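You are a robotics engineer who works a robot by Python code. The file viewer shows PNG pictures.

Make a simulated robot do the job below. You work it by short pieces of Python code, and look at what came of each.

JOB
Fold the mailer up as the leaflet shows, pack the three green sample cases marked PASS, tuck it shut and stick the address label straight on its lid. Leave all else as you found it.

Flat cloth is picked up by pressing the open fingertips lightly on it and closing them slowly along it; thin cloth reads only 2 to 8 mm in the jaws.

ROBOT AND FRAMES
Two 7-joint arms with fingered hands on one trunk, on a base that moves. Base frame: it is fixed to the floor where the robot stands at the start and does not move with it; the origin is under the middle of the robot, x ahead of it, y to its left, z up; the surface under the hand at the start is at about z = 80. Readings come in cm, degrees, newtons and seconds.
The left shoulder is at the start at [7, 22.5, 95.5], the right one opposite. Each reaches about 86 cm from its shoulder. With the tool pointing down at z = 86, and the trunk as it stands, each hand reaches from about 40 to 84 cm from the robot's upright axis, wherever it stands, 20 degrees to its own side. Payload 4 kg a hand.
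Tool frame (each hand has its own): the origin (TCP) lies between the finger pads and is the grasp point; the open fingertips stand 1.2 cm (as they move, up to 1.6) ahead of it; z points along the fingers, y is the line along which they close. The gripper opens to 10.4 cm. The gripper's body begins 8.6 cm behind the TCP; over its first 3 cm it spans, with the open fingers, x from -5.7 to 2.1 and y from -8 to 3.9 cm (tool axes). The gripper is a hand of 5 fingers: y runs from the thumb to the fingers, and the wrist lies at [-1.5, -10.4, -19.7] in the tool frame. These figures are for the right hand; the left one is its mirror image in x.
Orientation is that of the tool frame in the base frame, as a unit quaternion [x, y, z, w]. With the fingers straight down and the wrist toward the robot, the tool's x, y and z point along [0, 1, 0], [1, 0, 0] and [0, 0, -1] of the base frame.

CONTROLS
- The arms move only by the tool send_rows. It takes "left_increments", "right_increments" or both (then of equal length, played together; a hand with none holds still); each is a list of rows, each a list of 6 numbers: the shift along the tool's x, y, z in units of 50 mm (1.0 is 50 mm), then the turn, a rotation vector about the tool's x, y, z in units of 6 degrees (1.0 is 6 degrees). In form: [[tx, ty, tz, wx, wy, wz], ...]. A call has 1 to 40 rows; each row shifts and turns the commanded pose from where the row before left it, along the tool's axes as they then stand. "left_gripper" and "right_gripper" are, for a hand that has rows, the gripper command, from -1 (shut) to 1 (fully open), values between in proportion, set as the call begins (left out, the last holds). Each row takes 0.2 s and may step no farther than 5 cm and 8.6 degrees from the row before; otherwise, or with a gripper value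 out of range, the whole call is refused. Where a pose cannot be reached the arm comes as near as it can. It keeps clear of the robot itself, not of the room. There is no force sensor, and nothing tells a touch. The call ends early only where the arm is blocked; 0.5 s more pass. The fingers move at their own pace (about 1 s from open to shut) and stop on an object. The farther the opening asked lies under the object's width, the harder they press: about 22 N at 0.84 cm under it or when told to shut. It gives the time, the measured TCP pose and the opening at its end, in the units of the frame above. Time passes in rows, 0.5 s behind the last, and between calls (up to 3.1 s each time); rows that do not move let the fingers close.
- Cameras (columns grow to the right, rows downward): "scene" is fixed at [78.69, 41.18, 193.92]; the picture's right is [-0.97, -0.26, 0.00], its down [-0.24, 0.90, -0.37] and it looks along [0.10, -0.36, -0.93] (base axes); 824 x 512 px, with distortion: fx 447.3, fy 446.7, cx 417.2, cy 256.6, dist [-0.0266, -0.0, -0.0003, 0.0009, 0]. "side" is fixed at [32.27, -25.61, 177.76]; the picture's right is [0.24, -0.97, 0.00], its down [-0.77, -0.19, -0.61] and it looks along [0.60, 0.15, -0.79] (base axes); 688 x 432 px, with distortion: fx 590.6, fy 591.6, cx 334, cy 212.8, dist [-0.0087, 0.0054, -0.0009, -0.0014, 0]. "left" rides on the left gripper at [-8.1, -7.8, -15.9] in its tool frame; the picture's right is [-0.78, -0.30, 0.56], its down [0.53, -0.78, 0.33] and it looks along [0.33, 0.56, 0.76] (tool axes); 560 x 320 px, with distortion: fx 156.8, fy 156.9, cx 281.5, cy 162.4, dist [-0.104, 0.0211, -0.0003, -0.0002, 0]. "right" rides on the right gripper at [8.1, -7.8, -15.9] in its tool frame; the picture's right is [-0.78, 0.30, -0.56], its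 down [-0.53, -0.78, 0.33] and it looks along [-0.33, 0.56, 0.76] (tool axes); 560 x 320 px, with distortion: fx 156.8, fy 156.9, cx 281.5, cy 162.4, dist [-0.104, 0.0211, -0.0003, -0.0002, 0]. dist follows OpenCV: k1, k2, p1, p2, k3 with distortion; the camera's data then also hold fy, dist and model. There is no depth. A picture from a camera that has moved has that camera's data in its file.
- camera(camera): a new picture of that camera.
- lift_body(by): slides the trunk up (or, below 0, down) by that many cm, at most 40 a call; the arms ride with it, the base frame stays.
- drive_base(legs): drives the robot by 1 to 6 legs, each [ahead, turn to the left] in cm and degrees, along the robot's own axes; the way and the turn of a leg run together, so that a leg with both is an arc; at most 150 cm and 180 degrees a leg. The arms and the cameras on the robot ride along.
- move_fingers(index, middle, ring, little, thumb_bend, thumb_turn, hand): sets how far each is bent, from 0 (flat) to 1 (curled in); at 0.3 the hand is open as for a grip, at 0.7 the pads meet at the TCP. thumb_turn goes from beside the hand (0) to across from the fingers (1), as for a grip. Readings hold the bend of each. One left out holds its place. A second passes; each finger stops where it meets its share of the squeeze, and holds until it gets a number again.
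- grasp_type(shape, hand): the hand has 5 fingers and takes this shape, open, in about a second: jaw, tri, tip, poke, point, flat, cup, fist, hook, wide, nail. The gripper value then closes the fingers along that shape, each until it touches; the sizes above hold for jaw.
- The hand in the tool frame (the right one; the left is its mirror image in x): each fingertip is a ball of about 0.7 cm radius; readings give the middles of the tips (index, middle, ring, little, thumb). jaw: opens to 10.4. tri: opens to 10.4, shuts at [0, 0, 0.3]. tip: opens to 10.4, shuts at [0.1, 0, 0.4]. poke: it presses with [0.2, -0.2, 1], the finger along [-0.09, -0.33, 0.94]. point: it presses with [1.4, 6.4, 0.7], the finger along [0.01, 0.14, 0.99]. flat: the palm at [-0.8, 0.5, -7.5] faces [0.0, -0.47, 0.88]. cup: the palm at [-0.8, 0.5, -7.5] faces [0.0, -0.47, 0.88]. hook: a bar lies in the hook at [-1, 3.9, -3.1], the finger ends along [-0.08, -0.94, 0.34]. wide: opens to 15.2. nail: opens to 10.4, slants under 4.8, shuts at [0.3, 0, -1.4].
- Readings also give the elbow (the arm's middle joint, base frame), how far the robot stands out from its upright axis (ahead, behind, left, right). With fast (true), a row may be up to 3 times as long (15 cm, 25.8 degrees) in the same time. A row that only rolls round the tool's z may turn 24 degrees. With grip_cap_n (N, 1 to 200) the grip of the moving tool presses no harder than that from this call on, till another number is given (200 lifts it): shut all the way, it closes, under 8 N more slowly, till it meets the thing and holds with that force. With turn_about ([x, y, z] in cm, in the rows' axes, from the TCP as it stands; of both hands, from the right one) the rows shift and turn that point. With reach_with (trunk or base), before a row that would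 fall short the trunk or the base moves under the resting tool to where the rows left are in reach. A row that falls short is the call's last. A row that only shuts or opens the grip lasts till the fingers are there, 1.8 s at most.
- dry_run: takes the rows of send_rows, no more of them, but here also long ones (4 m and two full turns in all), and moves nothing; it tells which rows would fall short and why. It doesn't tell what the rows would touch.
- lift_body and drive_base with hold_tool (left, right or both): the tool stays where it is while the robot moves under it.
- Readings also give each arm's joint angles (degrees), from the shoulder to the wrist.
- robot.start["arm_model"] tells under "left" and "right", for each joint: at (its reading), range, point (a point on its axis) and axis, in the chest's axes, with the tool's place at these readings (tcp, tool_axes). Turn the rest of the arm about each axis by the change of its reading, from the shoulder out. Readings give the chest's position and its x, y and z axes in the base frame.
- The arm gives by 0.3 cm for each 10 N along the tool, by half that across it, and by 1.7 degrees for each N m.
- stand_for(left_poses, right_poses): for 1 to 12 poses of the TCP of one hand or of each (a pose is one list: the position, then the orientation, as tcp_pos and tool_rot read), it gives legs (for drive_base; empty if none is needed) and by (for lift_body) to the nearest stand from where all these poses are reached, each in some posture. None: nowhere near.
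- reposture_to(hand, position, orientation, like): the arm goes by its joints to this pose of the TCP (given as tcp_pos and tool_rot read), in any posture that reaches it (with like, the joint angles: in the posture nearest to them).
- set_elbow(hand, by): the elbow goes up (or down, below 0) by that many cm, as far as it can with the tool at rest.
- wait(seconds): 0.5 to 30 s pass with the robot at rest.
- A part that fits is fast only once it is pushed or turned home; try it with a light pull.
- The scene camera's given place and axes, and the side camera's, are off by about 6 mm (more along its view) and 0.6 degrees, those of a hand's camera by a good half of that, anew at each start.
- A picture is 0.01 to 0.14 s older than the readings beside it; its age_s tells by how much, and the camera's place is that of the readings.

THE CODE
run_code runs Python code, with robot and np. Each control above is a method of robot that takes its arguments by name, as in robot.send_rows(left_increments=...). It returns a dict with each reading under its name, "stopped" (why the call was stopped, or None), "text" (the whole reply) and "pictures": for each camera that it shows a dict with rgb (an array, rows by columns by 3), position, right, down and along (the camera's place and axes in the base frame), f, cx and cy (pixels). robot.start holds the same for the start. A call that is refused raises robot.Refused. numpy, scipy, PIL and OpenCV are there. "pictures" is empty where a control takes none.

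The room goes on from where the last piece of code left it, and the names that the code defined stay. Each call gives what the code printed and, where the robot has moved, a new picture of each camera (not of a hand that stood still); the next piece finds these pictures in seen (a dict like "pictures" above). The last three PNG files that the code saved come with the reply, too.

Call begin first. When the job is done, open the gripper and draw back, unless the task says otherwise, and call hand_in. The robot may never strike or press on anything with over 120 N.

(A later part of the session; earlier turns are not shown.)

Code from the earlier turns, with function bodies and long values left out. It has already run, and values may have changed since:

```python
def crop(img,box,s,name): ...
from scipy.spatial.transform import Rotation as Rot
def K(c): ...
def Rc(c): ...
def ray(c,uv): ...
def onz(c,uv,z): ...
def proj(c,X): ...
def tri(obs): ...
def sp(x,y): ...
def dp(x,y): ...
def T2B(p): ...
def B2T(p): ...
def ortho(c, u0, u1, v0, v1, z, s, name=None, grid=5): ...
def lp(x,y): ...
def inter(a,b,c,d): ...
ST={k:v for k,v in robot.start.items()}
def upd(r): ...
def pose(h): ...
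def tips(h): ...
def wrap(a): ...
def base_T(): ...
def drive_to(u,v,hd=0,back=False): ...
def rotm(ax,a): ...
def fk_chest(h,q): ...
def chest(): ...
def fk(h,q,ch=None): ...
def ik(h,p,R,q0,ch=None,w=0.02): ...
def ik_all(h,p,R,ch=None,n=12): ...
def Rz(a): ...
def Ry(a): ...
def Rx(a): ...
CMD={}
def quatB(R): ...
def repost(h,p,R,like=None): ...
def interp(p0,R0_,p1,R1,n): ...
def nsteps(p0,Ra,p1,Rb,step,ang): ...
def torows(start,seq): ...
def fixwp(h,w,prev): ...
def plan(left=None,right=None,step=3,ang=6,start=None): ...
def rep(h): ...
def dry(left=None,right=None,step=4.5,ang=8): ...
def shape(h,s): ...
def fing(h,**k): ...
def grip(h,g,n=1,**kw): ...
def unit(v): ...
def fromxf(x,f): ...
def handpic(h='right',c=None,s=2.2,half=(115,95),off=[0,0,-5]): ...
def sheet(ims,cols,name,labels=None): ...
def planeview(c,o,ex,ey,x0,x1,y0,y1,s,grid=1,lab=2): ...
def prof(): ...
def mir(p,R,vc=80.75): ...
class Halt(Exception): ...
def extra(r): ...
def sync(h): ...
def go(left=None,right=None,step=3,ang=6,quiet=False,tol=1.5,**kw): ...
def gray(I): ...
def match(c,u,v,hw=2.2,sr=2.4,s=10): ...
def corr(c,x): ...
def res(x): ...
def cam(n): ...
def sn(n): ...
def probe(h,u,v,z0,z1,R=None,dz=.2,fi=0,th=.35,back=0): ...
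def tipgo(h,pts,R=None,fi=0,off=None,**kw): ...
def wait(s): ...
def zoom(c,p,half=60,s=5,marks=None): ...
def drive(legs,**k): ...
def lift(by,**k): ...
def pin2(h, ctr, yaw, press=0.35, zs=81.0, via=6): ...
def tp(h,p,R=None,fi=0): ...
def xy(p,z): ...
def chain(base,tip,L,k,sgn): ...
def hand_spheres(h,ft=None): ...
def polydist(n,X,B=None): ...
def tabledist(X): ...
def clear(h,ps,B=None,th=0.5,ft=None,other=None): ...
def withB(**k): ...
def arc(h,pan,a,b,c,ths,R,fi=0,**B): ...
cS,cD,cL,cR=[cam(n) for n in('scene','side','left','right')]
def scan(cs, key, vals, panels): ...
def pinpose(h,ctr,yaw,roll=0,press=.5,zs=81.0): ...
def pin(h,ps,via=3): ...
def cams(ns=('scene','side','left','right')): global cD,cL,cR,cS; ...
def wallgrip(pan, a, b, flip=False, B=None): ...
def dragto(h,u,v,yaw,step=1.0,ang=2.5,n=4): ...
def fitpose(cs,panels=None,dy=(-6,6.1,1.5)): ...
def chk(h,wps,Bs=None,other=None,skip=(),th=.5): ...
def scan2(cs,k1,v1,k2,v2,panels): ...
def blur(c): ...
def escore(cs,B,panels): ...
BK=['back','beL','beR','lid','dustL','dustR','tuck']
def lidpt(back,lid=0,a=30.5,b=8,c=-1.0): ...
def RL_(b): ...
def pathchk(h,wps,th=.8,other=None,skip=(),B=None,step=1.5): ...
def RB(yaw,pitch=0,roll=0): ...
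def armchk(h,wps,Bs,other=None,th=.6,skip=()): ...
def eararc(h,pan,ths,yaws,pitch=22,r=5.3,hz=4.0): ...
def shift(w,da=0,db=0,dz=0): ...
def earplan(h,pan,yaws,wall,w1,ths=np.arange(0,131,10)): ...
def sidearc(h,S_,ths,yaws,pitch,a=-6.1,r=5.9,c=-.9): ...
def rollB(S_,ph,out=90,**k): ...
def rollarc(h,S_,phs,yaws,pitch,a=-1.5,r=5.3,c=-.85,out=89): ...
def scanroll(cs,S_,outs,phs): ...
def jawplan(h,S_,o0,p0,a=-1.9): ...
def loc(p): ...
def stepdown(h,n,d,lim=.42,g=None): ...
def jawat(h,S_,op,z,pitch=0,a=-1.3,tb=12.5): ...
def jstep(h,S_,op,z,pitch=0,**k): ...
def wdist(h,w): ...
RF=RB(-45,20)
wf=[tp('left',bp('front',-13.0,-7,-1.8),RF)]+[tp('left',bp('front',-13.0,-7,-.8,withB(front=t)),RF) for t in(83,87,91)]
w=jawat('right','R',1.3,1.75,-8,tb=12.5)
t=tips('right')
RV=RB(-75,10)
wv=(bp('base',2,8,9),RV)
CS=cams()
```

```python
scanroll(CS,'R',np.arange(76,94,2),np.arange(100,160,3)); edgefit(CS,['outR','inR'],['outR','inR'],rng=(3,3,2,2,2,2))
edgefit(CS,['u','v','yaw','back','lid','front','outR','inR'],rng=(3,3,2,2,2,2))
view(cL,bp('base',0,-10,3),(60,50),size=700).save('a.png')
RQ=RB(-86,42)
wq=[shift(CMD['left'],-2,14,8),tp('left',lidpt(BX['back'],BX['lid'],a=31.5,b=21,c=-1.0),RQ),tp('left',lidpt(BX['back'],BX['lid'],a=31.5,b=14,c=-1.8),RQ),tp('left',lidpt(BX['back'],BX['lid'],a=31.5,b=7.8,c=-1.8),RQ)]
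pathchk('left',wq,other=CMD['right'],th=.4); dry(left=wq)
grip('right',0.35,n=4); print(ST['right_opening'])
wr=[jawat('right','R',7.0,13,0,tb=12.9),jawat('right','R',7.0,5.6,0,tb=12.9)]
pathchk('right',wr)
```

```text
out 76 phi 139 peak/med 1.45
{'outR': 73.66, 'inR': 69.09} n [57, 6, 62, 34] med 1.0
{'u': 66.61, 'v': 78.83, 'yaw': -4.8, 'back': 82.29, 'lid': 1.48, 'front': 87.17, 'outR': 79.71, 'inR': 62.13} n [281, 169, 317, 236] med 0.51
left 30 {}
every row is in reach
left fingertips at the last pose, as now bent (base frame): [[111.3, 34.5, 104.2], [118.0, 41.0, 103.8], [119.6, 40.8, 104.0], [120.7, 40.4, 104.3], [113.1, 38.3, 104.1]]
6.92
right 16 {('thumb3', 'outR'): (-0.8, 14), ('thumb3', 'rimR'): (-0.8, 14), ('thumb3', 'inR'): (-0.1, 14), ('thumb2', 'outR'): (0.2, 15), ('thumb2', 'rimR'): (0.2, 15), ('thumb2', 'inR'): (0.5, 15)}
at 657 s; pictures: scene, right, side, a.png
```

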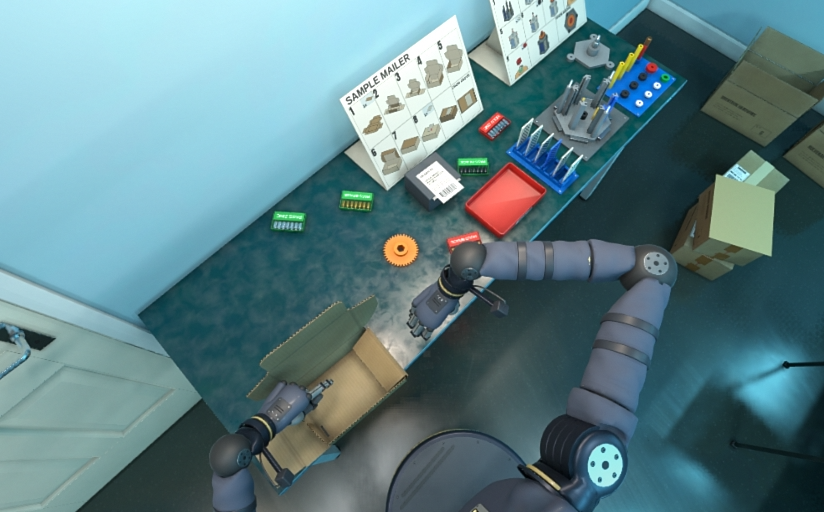

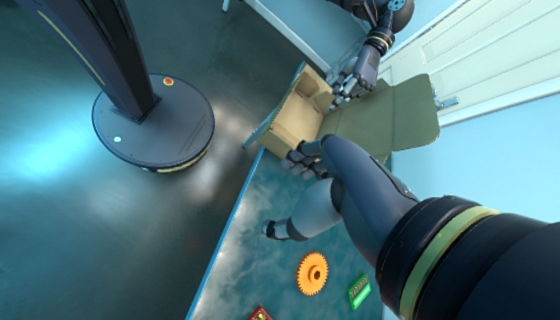

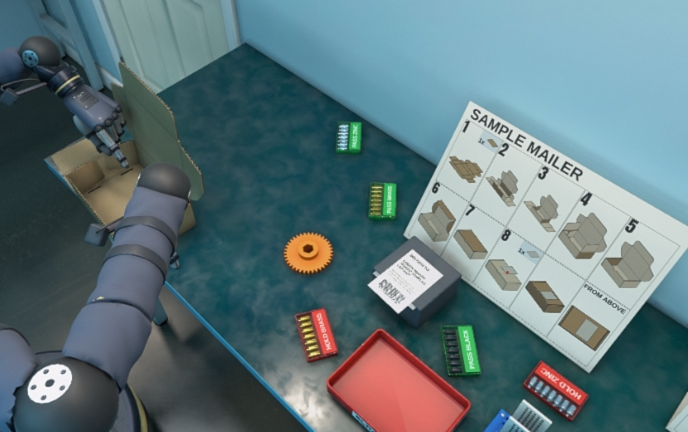

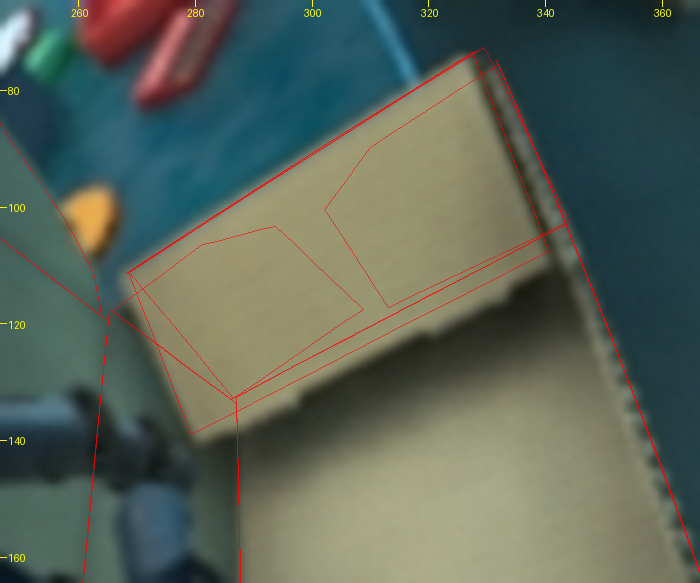

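```python
go(left=wq)
CS=cams(); edgefit(CS,['u','v','yaw','back','lid','front','outR','inR'],rng=(3,3,2,2,2,2))
wr=[jawat('right','R',7.0,13,0,tb=14.3),jawat('right','R',7.0,5.2,0,tb=14.3),jawat('right','R',7.0,4.6,0,tb=13.3)]
pathchk('right',wr,other=CMD['left'])
go(right=wr,step=1.5)
wq2=[tp('left',lidpt(b,l,a=31.3,b=7.8,c=-.9),RQ) for b,l in((84,2),(88,5),(91.5,7))]
go(left=wq2,step=.6)
CS=cams(); BX.update(back=89,lid=9); edgefit(CS,['u','v','yaw','back','lid','front','outR','inR'],rng=(4,3,2,2,2,2))
t=tips('right'); print('idx',loc(t[0]),'thb',loc(t[4]))
sheet([view(cS,size=700),view(cR,size=800)],2,'a.png')
```

```text
left at [80.55 90.21 99.9 ] err [-0.08 -0.01  0.06] rot [ 0.08 -0.09 -0.22] open 0.02
{'u': 66.57, 'v': 78.81, 'yaw': -5.17, 'back': 82.41, 'lid': 1.27, 'front': 87.74, 'outR': 79.93, 'inR': 62.55} n [329, 232, 266, 246] med 0.5
right 17 {('thumb3', 'outR'): (-0.0, 16), ('thumb3', 'rimR'): (0.2, 16), ('middle3', 'inR'): (0.5, 15), ('index3', 'inR'): (0.6, 15), ('thumb2', 'outR'): (0.2, 16), ('thumb2', 'rimR'): (0.2, 16), ('thumb2', 'inR'): (0.7, 16)}
right at [63.98 70.06 85.37] err [-0.47  0.18  0.17] rot [-0.36  0.04  0.26] open 6.92
left at [ 74.17  90.76 100.12] err [-0.13  0.07  0.18] rot [-0.09 -0.02 -0.27] open 9.6
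{'u': 66.71, 'v': 78.82, 'yaw': -5.0, 'back': 94.31, 'lid': 0.64, 'front': 83.67, 'outR': 80.63, 'inR': 53.09} n [362, 285, 222, 207] med 0.55
idx [-2.41 -4.88  4.66] thb [ -1.8  -13.31   4.79]
at 667 s; pictures: scene, right, left, side, a.png
```

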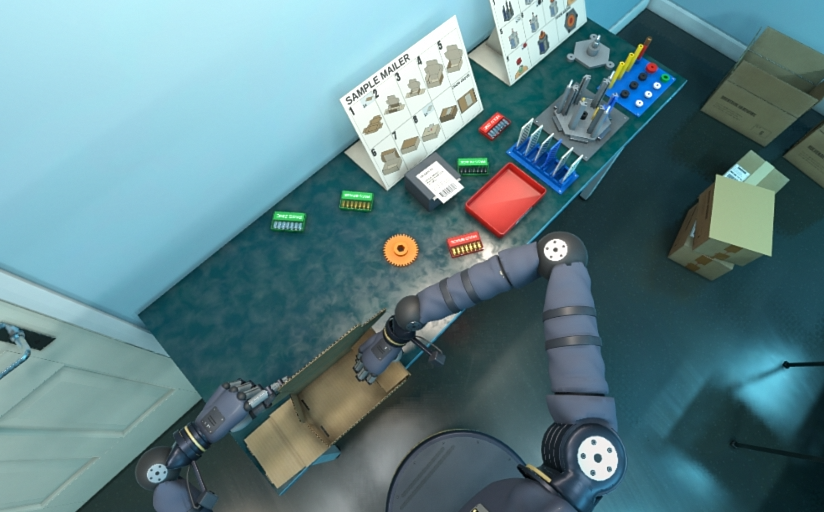

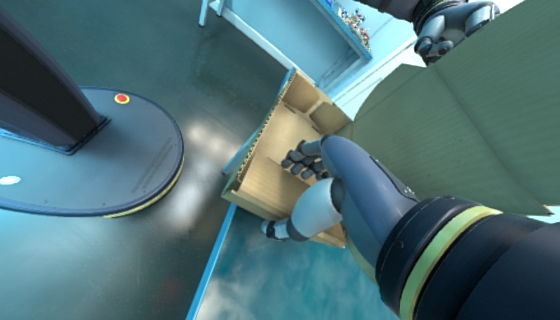

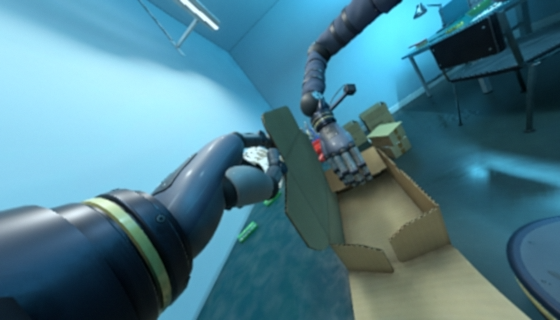

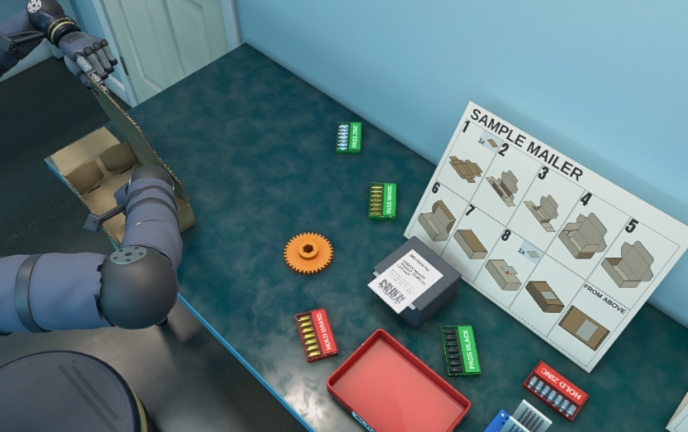

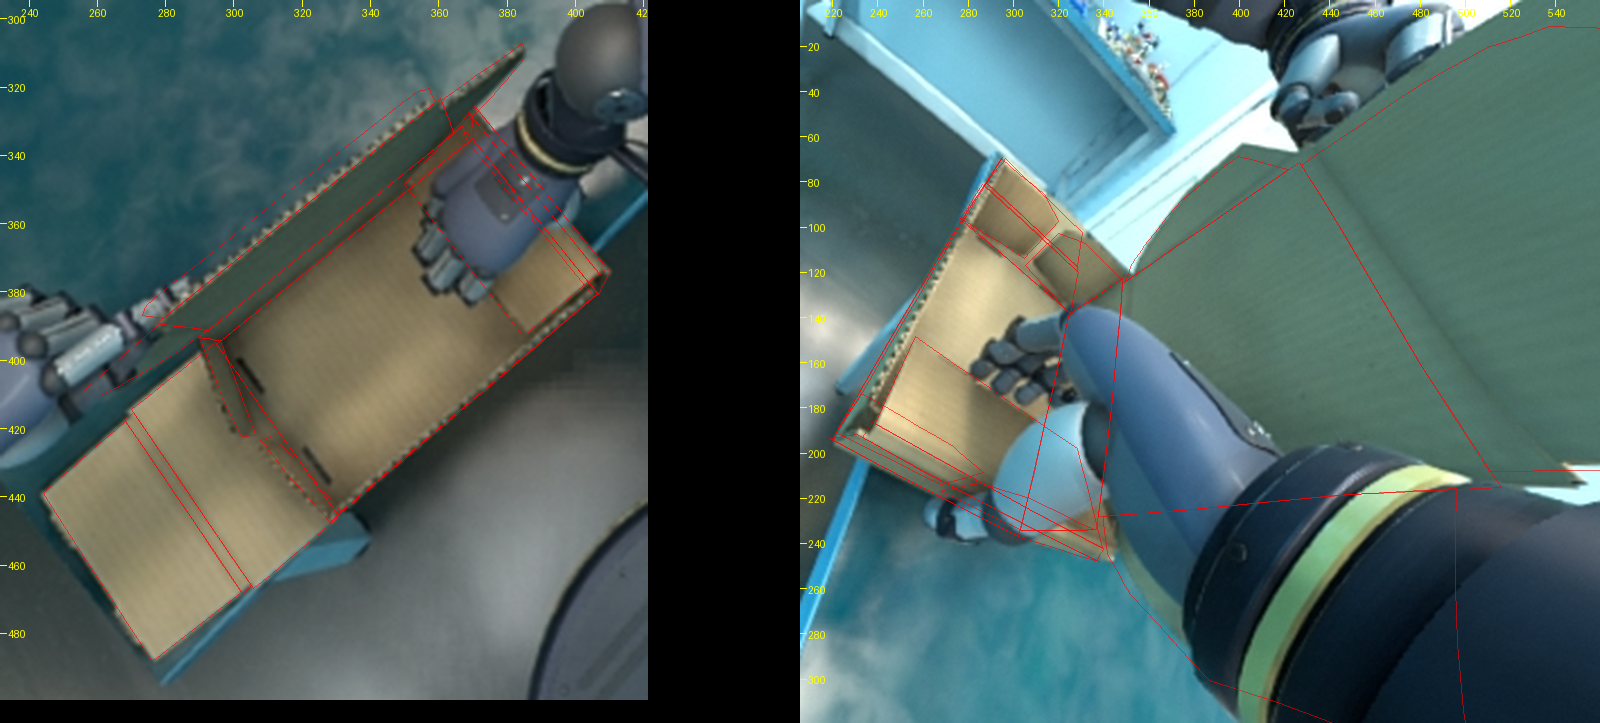

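```python
BX.update(back=90,lid=8); edgefit([cL,cD,cR],['back','lid'],BK,rng=(4,3,2,2,2,2))
for c in(cL,cD,cR,cS): scan([c],'front',np.arange(76,95,1.),['front','feL'])
BX['front']=86
sheet([view(cL,bp('base',0,0,3),(85,75),size=900),view(cR,bp('base',-3,-8,5),(55,48),over=False,size=900)],2,'a.png')
```

```text
{'back': 93.39, 'lid': -0.44} n [66, 98, 33] med 0.5
front 83.0 peak/median 1.40
front 84.0 peak/median 1.24
front 85.0 peak/median 1.22
front 83.0 peak/median 1.33
at 667 s; pictures: a.png
```

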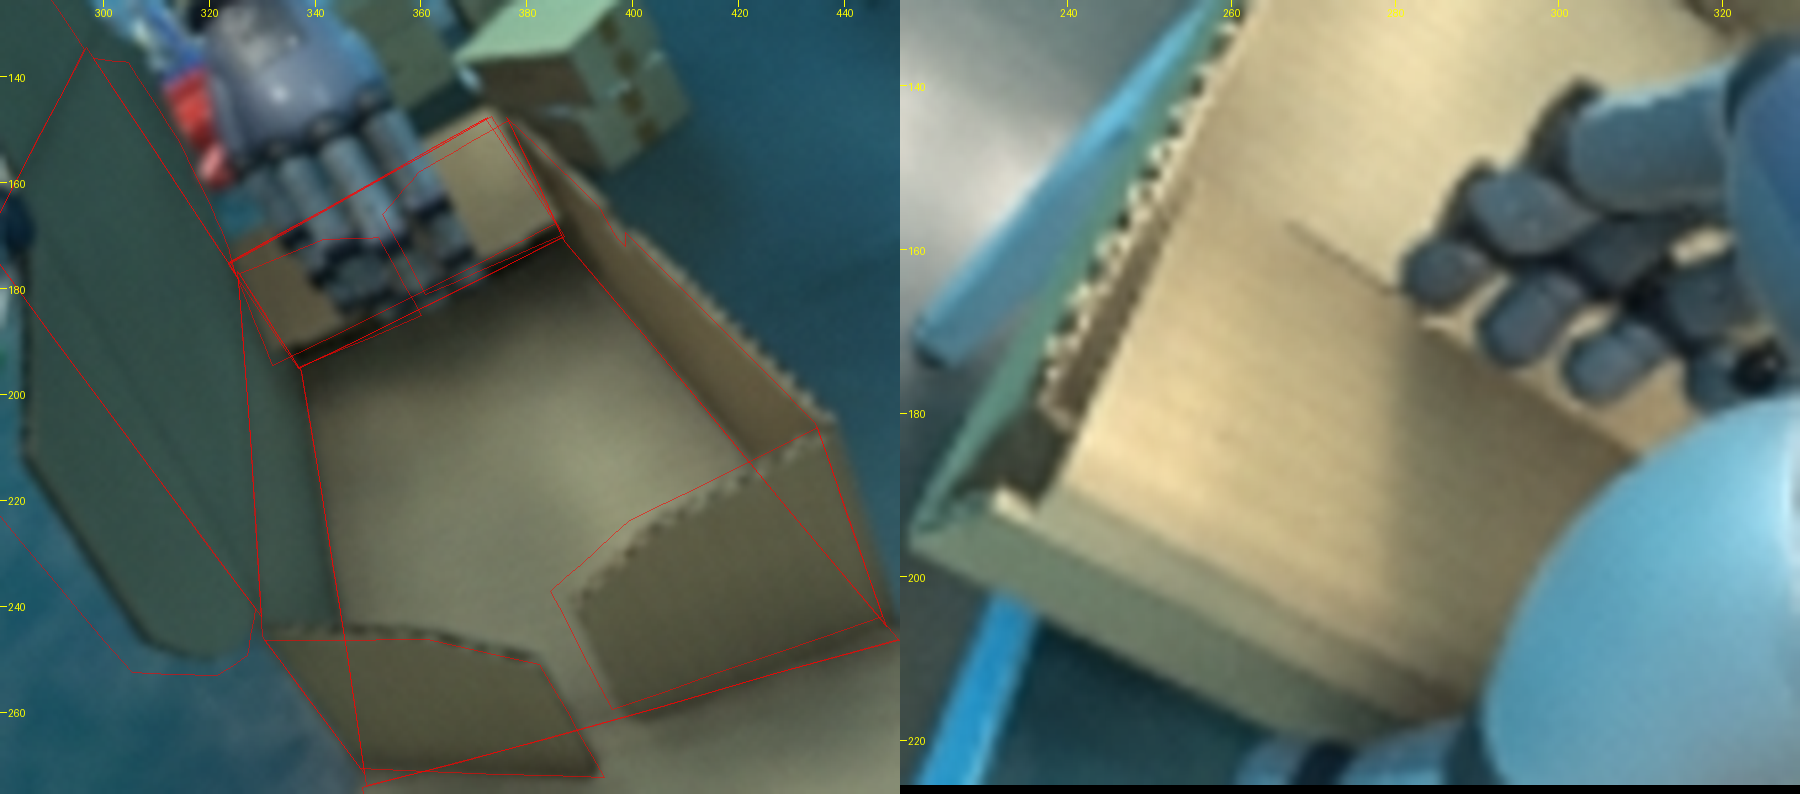

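```python
jstep('right','R',7.0,6.2,0,tb=13.1)
jstep('right','R',5.5,6.0,0,tb=12.9)
jstep('right','R',5.5,4.4,0,tb=12.7)
jstep('right','R',4.6,3.5,-3,tb=12.7)
jstep('right','R',3.6,3.0,-6,tb=12.6)
jstep('right','R',2.4,2.9,-8,tb=12.6)
CS=cams(); BX.update(outR=88,rimR=80,inR=85); edgefit(CS,['u','v','yaw'],['base','outL','inL','rimL'],rng=(4,3,2,2,2,2))
w=jawat('right','R',1.0,2.9,-8,tb=12.5)
go(right=[w],step=.15,right_gripper=-1); grip('right',-1,n=3); wait(1)
def pinchgap(h): ft=np.array(ST[h+'_fingertips']); return round((ft[0,1]+ft[1,1])/2-ft[4,1],2)
print('gap',pinchgap('right'),ST['right_opening'])
CS=cams(); edgefit(CS,['u','v','yaw'],['base','outL','inL','rimL'],rng=(4,3,2,2,2,2))
for c in(cL,cD,cR): scan([c],'front',np.arange(76,95,1.),['front','feL'])
sheet([view(cL,bp('base',0,-8,4),(55,48),over=False,size=800),view(cR,bp('base',-3,-8,5),(55,48),over=False,size=800)],2,'a.png')
```

```text
err [-0.39  0.06  0.11] rot [-0.22 -0.05 -0.02] idx [-2.26 -4.67  6.22] mid [-0.56 -4.74  6.2 ] thb [ -1.64 -13.1    6.35] open 6.95
err [-0.27  0.05  0.16] rot [-0.22 -0.05 -0.02] idx [-2.27 -6.12  5.96] mid [-0.46 -6.08  6.15] thb [ -1.6  -12.79   6.14] open 5.28
err [-0.32  0.35  0.69] rot [ 0.19 -0.31  0.09] idx [-2.28 -5.46  4.97] mid [-0.51 -5.45  5.14] thb [ -1.68 -12.5    5.02] open 5.57
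right at [64.29 70.17 85.57] err [-0.29  0.87  1.63] rot [ 2.27 -1.24  0.12] open 5.12
Traceback (most recent call last):
  File "code87", line 5, in <module>
    jstep('right','R',4.6,3.5,-3,tb=12.7)
    ~~~~~^^^^^^^^^^^^^^^^^^^^^^^^^^^^^^^^
  File "code73", line 8, in jstep
    go(**{h:[w],h+'_gripper':float(g)},step=max(.05,np.linalg.norm(w[0]-p0)/n+1e-3),ang=2,quiet=True)
    ~~^^^^^^^^^^^^^^^^^^^^^^^^^^^^^^^^^^^^^^^^^^^^^^^^^^^^^^^^^^^^^^^^^^^^^^^^^^^^^^^^^^^^^^^^^^^^^^^
  File "code16", line 22, in go
    raise Halt('off pose')
Halt: off pose
at 672 s; pictures: scene, right, left, side
```

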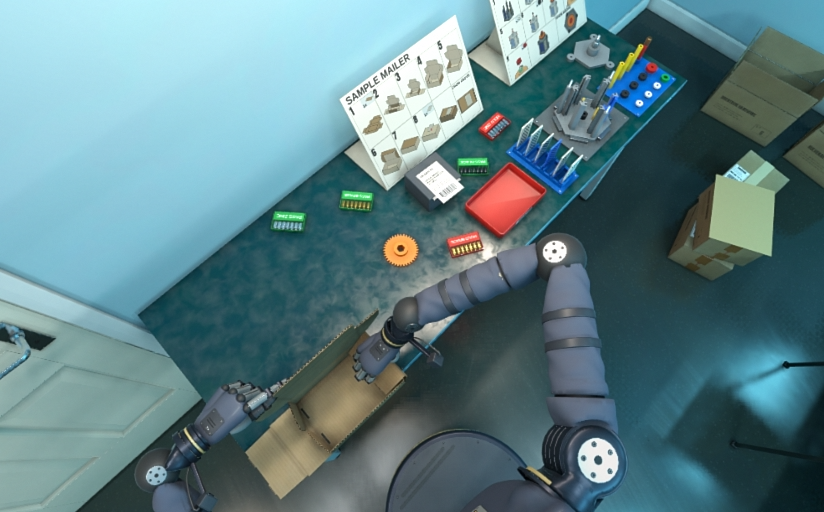

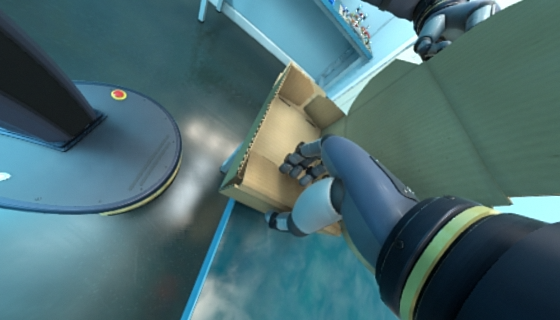

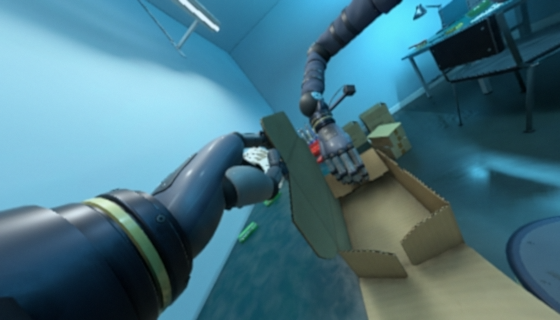

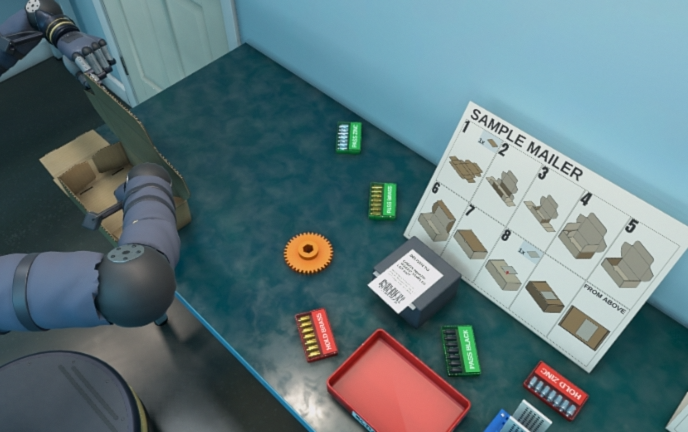

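```python
CMD['right']=jawat('right','R',4.6,3.5,-3,tb=12.7)
def go(left=None,right=None,step=3,ang=6,quiet=False,tol=1.5,**kw):
    seq=plan(left,right,step,ang); n=len(next(iter(seq.values())))
    for i in range(0,n,40):
        a={h+'_increments':torows(CMD[h],seq[h][i:i+40]) for h in seq}
        d=robot.dry_run(**a)
        if not d['text'].startswith('every row is in reach'): print(d['text']); raise Halt('dry run')
        r=upd(robot.send_rows(**a,**kw))
        for h in seq: CMD[h]=seq[h][min(i+40,n)-1]
        ex=extra(r); bad=False
        if ex: print('NOTE',ex)
        for h in seq:
            p,R=pose(h)
            if np.linalg.norm(p-CMD[h][0])>tol or np.degrees(Rot.from_matrix(R@CMD[h][1].T).magnitude())>5: bad=True
        if bad or r.get('stopped'):
            for h in seq:
                rep(h)
                if ex or r.get('stopped'): sync(h)
            raise Halt('off pose')
    if not quiet:
        for h in seq: rep(h)
    return r
go(right=[jawat('right','R',5.5,6.0,0,tb=12.6)],step=.8,right_gripper=5.5/5.2-1)
CS=cams(); BX.update(back=92,lid=2,outR=85,rimR=60,inR=60,v=79.6)
edgefit(CS,['u','v','yaw'],['base','outL','inL','rimL'],rng=(6,4,3,2,2,2)); edgefit(CS,['back','lid','front','outR','inR','dustL','beL','feL'],rng=(4,3,2,2,2,2))
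sheet([view(cL,bp('base',0,0,6),(95,85),size=900),view(cS,size=800)],2,'a.png')
```

```text
right at [64.23 69.95 86.71] err [-0.39  0.11  0.11] rot [0.22 0.05 0.09] open 5.52
{'u': 66.0, 'v': 79.23, 'yaw': -1.76} n [137, 98, 61, 73] med 0.73
{'back': 92.29, 'lid': -1.06, 'front': 86.47, 'outR': 84.63, 'inR': 64.0, 'dustL': 6.76, 'beL': 69.34, 'feL': 79.96} n [374, 222, 282, 219] med 0.64
at 674 s; pictures: scene, right, left, side, a.png
```

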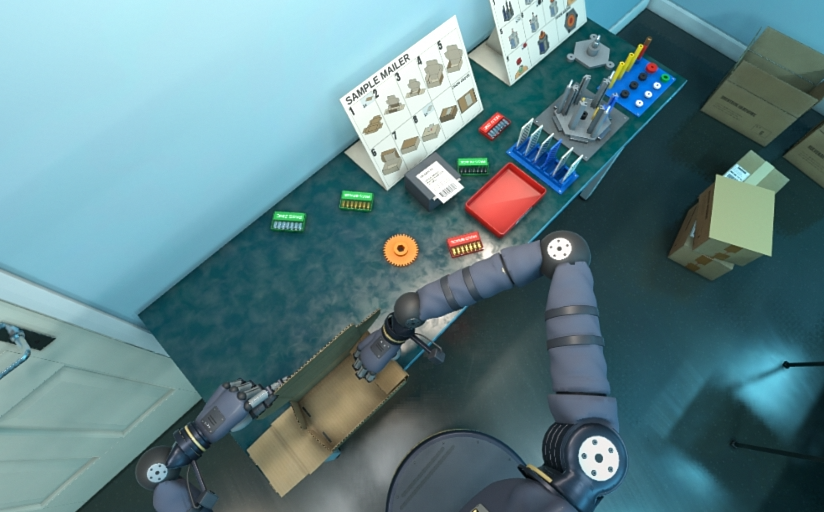

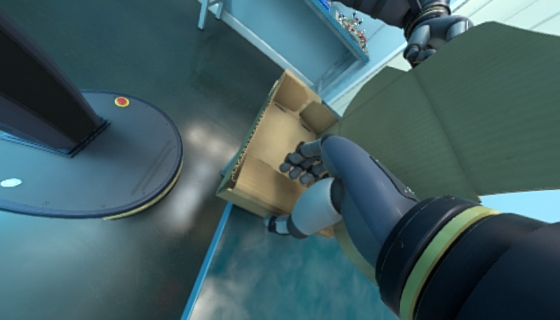

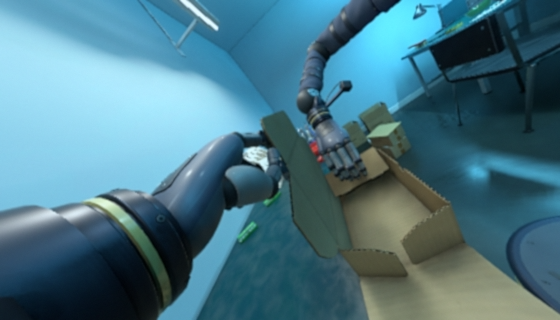

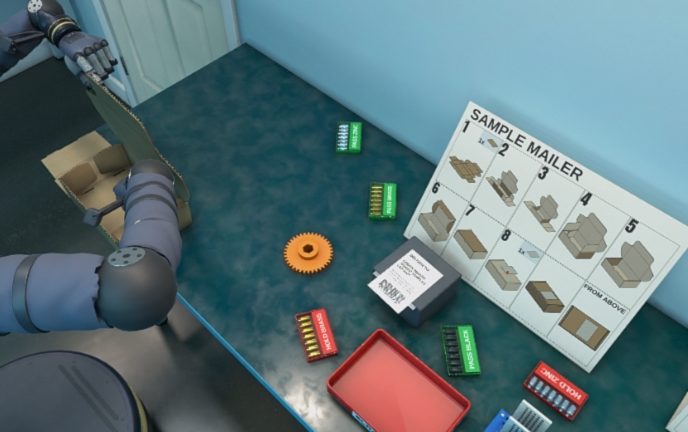

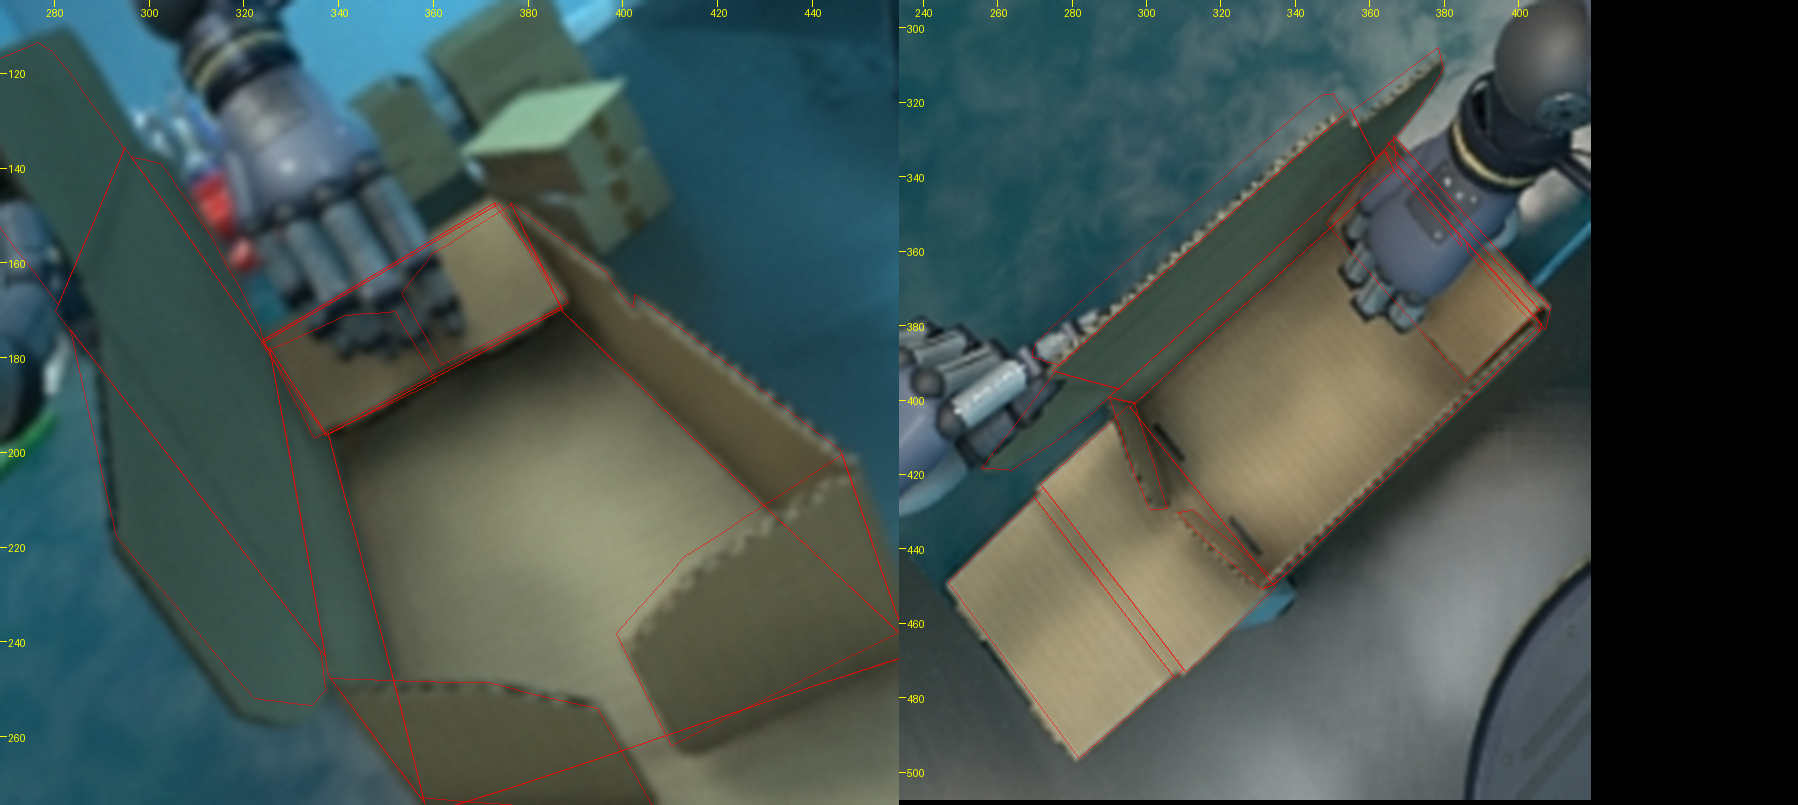

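```python
def escan(cs,spec,panels):
    import itertools
    ks=list(spec); rs=[(escore(cs,withB(**dict(zip(ks,v))),panels),v) for v in itertools.product(*spec.values())]
    s,v=max(rs); BX.update(zip(ks,map(float,v))); print(dict(zip(ks,np.round(v,1).tolist())),'peak/med %.2f'%(s/np.median([r[0] for r in rs])))
NE=['base','back','front','beL','feL','outL','inL']
edgefit([cL],['u','v','yaw','back','front','beL','feL'],NE,rng=(4,3,2,2,2,2))
escan([cS,cL,cD,cR],{'lid':np.arange(-2,16,1.),'tuck':np.arange(-4,8,2.)},['lid','tuck','dustR'])
sheet([view(cL,bp('base',0,8,4),(95,75),size=950),view(cR,bp('base',0,-10,7),(70,55),over=False,size=950)],2,'a.png')
```

```text
{'u': 65.99, 'v': 79.9, 'yaw': -1.51, 'back': 91.52, 'front': 86.76, 'beL': 74.34, 'feL': 82.75} n [193] med 0.37
{'lid': 5.0, 'tuck': 0.0} peak/med 1.24
at 674 s; pictures: a.png
```

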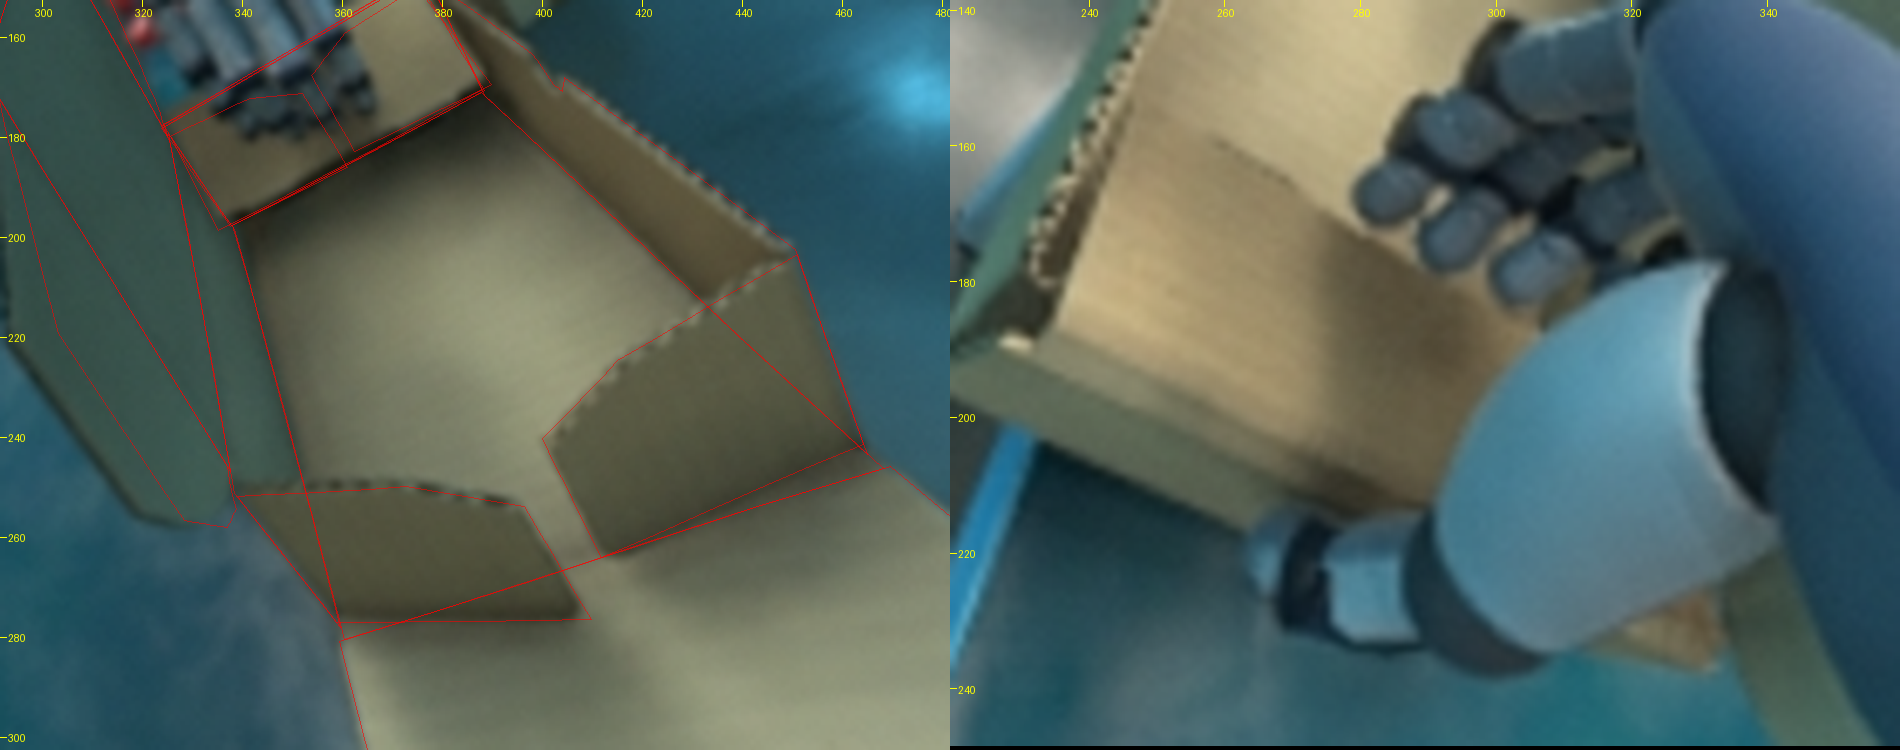

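```python
BX['dustL']=0
go(left=[shift(CMD['left'],1.8,0,0)],step=.4)
CS=cams(); BX['back']=88; edgefit([cL],['u','v','yaw','back','front','beL','feL'],NE,rng=(4,3,2,2,2,2))
edgefit(CS,['u','v','yaw'],['base','outL','inL','rimL'],rng=(3,3,2,2,2,2))
jstep('right','R',5.5,6.0,0,tb=12.7)
stepdown('right',5,(0,0,-.5),lim=.4)
CS=cams()
sheet([view(cL,bp('base',0,-8,4),(55,48),over=False,size=800),view(cR,bp('base',-3,-8,5),(55,48),over=False,size=800)],2,'a.png')
```

```text
left at [ 75.95  90.65 100.11] err [-0.15  0.01  0.17] rot [-0.05 -0.19 -0.09] open 9.61
{'u': 65.95, 'v': 79.88, 'yaw': -1.7, 'back': 88.84, 'front': 86.8, 'beL': 73.29, 'feL': 81.93} n [177] med 0.29
{'u': 65.99, 'v': 79.4, 'yaw': -2.17} n [141, 101, 50, 70] med 0.72
err [-0.29  0.19  0.11] rot [0.22 0.06 0.13] idx [-2.27 -5.61  6.02] mid [-0.57 -5.52  5.99] thb [ -1.66 -12.61   6.13] open 5.53
0 err [-0.29  0.14  0.16] rot [0.11 0.03 0.02] idx [-2.25 -5.66  5.57] thb [ -1.58 -12.55   5.69] open 5.45
1 err [-0.21  0.26  0.22] rot [0.11 0.03 0.02] idx [-2.18 -5.53  5.13] thb [ -1.51 -12.42   5.25] open 5.51
2 err [-0.33  0.01  0.14] rot [0.22 0.06 0.02] idx [-2.29 -5.79  4.55] thb [ -1.67 -12.78   4.59] open 5.51
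3 err [-0.29  0.14  0.09] rot [0.19 0.17 0.02] idx [-2.25 -5.66  4.  ] thb [ -1.69 -12.53   4.15] open 5.59
4 err [-0.26  0.07  0.05] rot [0.19 0.17 0.02] idx [-2.22 -5.73  3.46] thb [ -1.66 -12.6    3.61] open 5.59
at 680 s; pictures: scene, right, left, side, a.png
```

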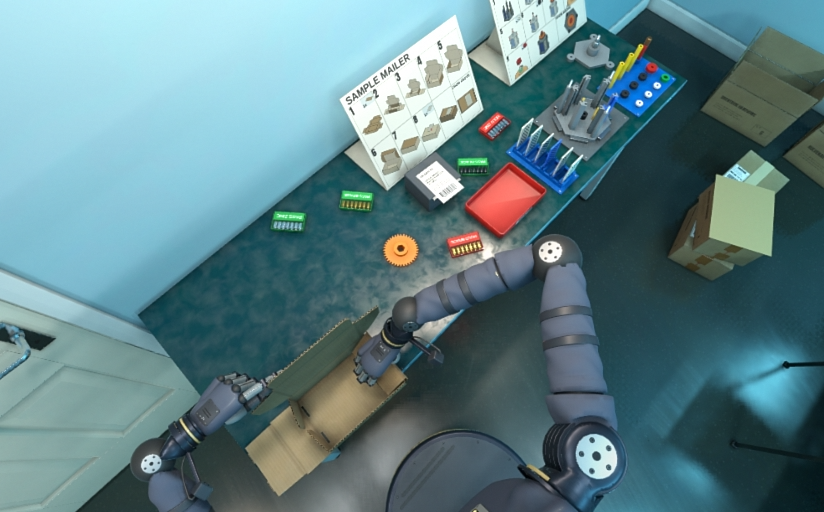

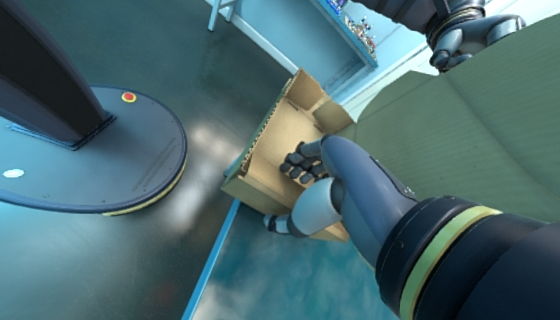

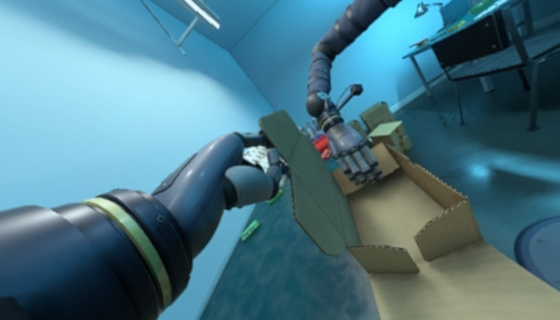

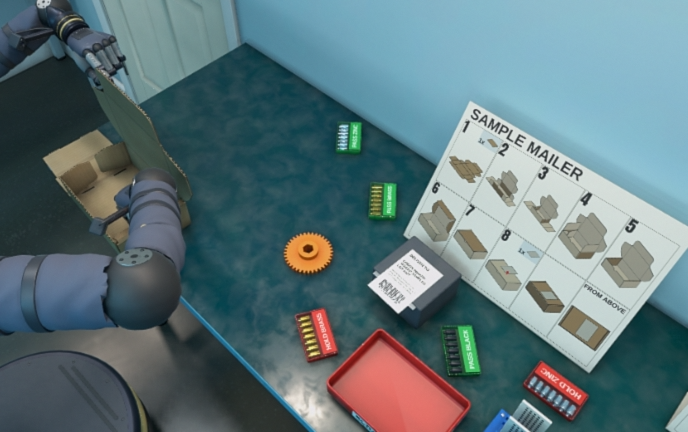

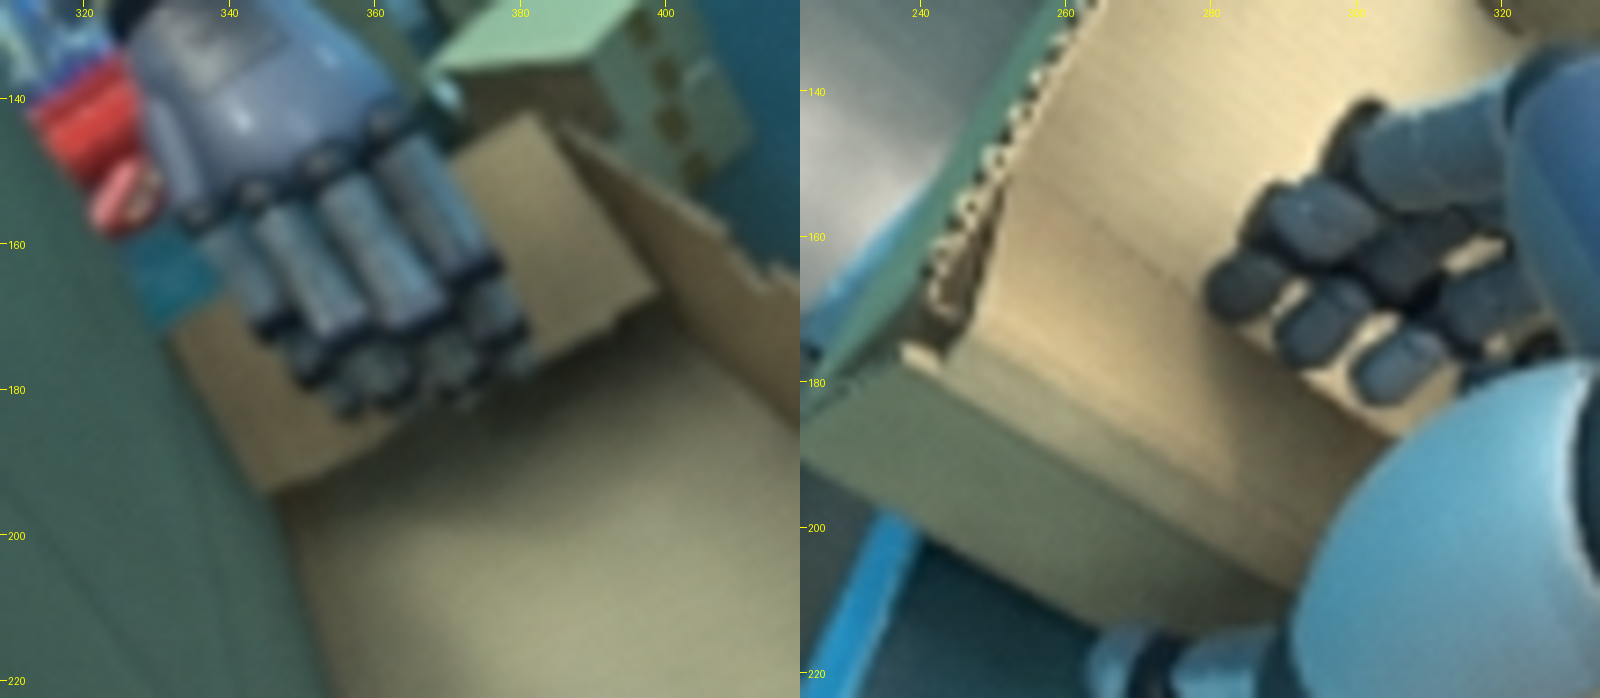

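```python
_js=jstep
def jstep(h,*a,**k):
    _js(h,*a,**k)
    if np.linalg.norm((pose(h)[0]-CMD[h][0])[1:])>.55: raise Halt('lag')
def pinchgap(h): ft=np.array(ST[h+'_fingertips']); return round((ft[0,1]+ft[1,1])/2-ft[4,1],2)
BS=['base','outL','inL','rimL']
jstep('right','R',4.6,3.4,-3,tb=12.7)
jstep('right','R',3.6,3.0,-6,tb=12.6)
CS=cams(); edgefit(CS,['u','v','yaw'],BS,rng=(4,3,2,2,2,2))
jstep('right','R',2.4,2.8,-8,tb=12.6)
CS=cams(); edgefit(CS,['u','v','yaw'],BS,rng=(4,3,2,2,2,2))
w=jawat('right','R',1.0,2.8,-8,tb=12.5)
go(right=[w],step=.15,right_gripper=-1); grip('right',-1,n=3); wait(1)
print('gap',pinchgap('right'),ST['right_opening'])
CS=cams(); edgefit([cL],['u','v','yaw','back','front','beL','feL'],NE,rng=(4,3,2,2,2,2)); edgefit(CS,['u','v','yaw'],BS,rng=(4,3,2,2,2,2))
sheet([view(cL,bp('base',0,-8,4),(55,48),over=False,size=800),view(cR,bp('base',-3,-8,5),(55,48),over=False,size=800)],2,'a.png')
```

```text
err [-0.31  0.14  0.1 ] rot [ 0.24  0.03 -0.02] idx [-2.16 -6.98  3.18] mid [-0.54 -6.87  3.25] thb [ -1.75 -11.97   3.52] open 3.95
err [-0.3   0.21  0.16] rot [0.21 0.23 0.08] idx [-2.23 -7.42  2.55] mid [-0.48 -7.35  2.57] thb [ -1.64 -12.36   3.13] open 3.62
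{'u': 65.96, 'v': 79.5, 'yaw': -4.38} n [139, 99, 40, 79] med 0.71
err [-0.52  0.13  0.17] rot [-0.07  0.14 -0.13] idx [-2.43 -8.92  2.47] mid [-0.7  -8.88  2.54] thb [ -1.87 -11.69   3.02] open 2.41
{'u': 65.91, 'v': 79.89, 'yaw': -6.37} n [150, 112, 30, 67] med 0.72
right at [63.04 69.11 83.44] err [-0.32  0.25  0.21] rot [0.11 0.18 0.14] open 1.16
gap 1.9 1.06
{'u': 66.08, 'v': 80.5, 'yaw': -8.71, 'back': 90.51, 'front': 85.73, 'beL': 74.92, 'feL': 81.07} n [203] med 0.52
{'u': 66.09, 'v': 80.12, 'yaw': -9.35} n [144, 109, 51, 82] med 0.76
at 688 s; pictures: scene, right, side, a.png
```

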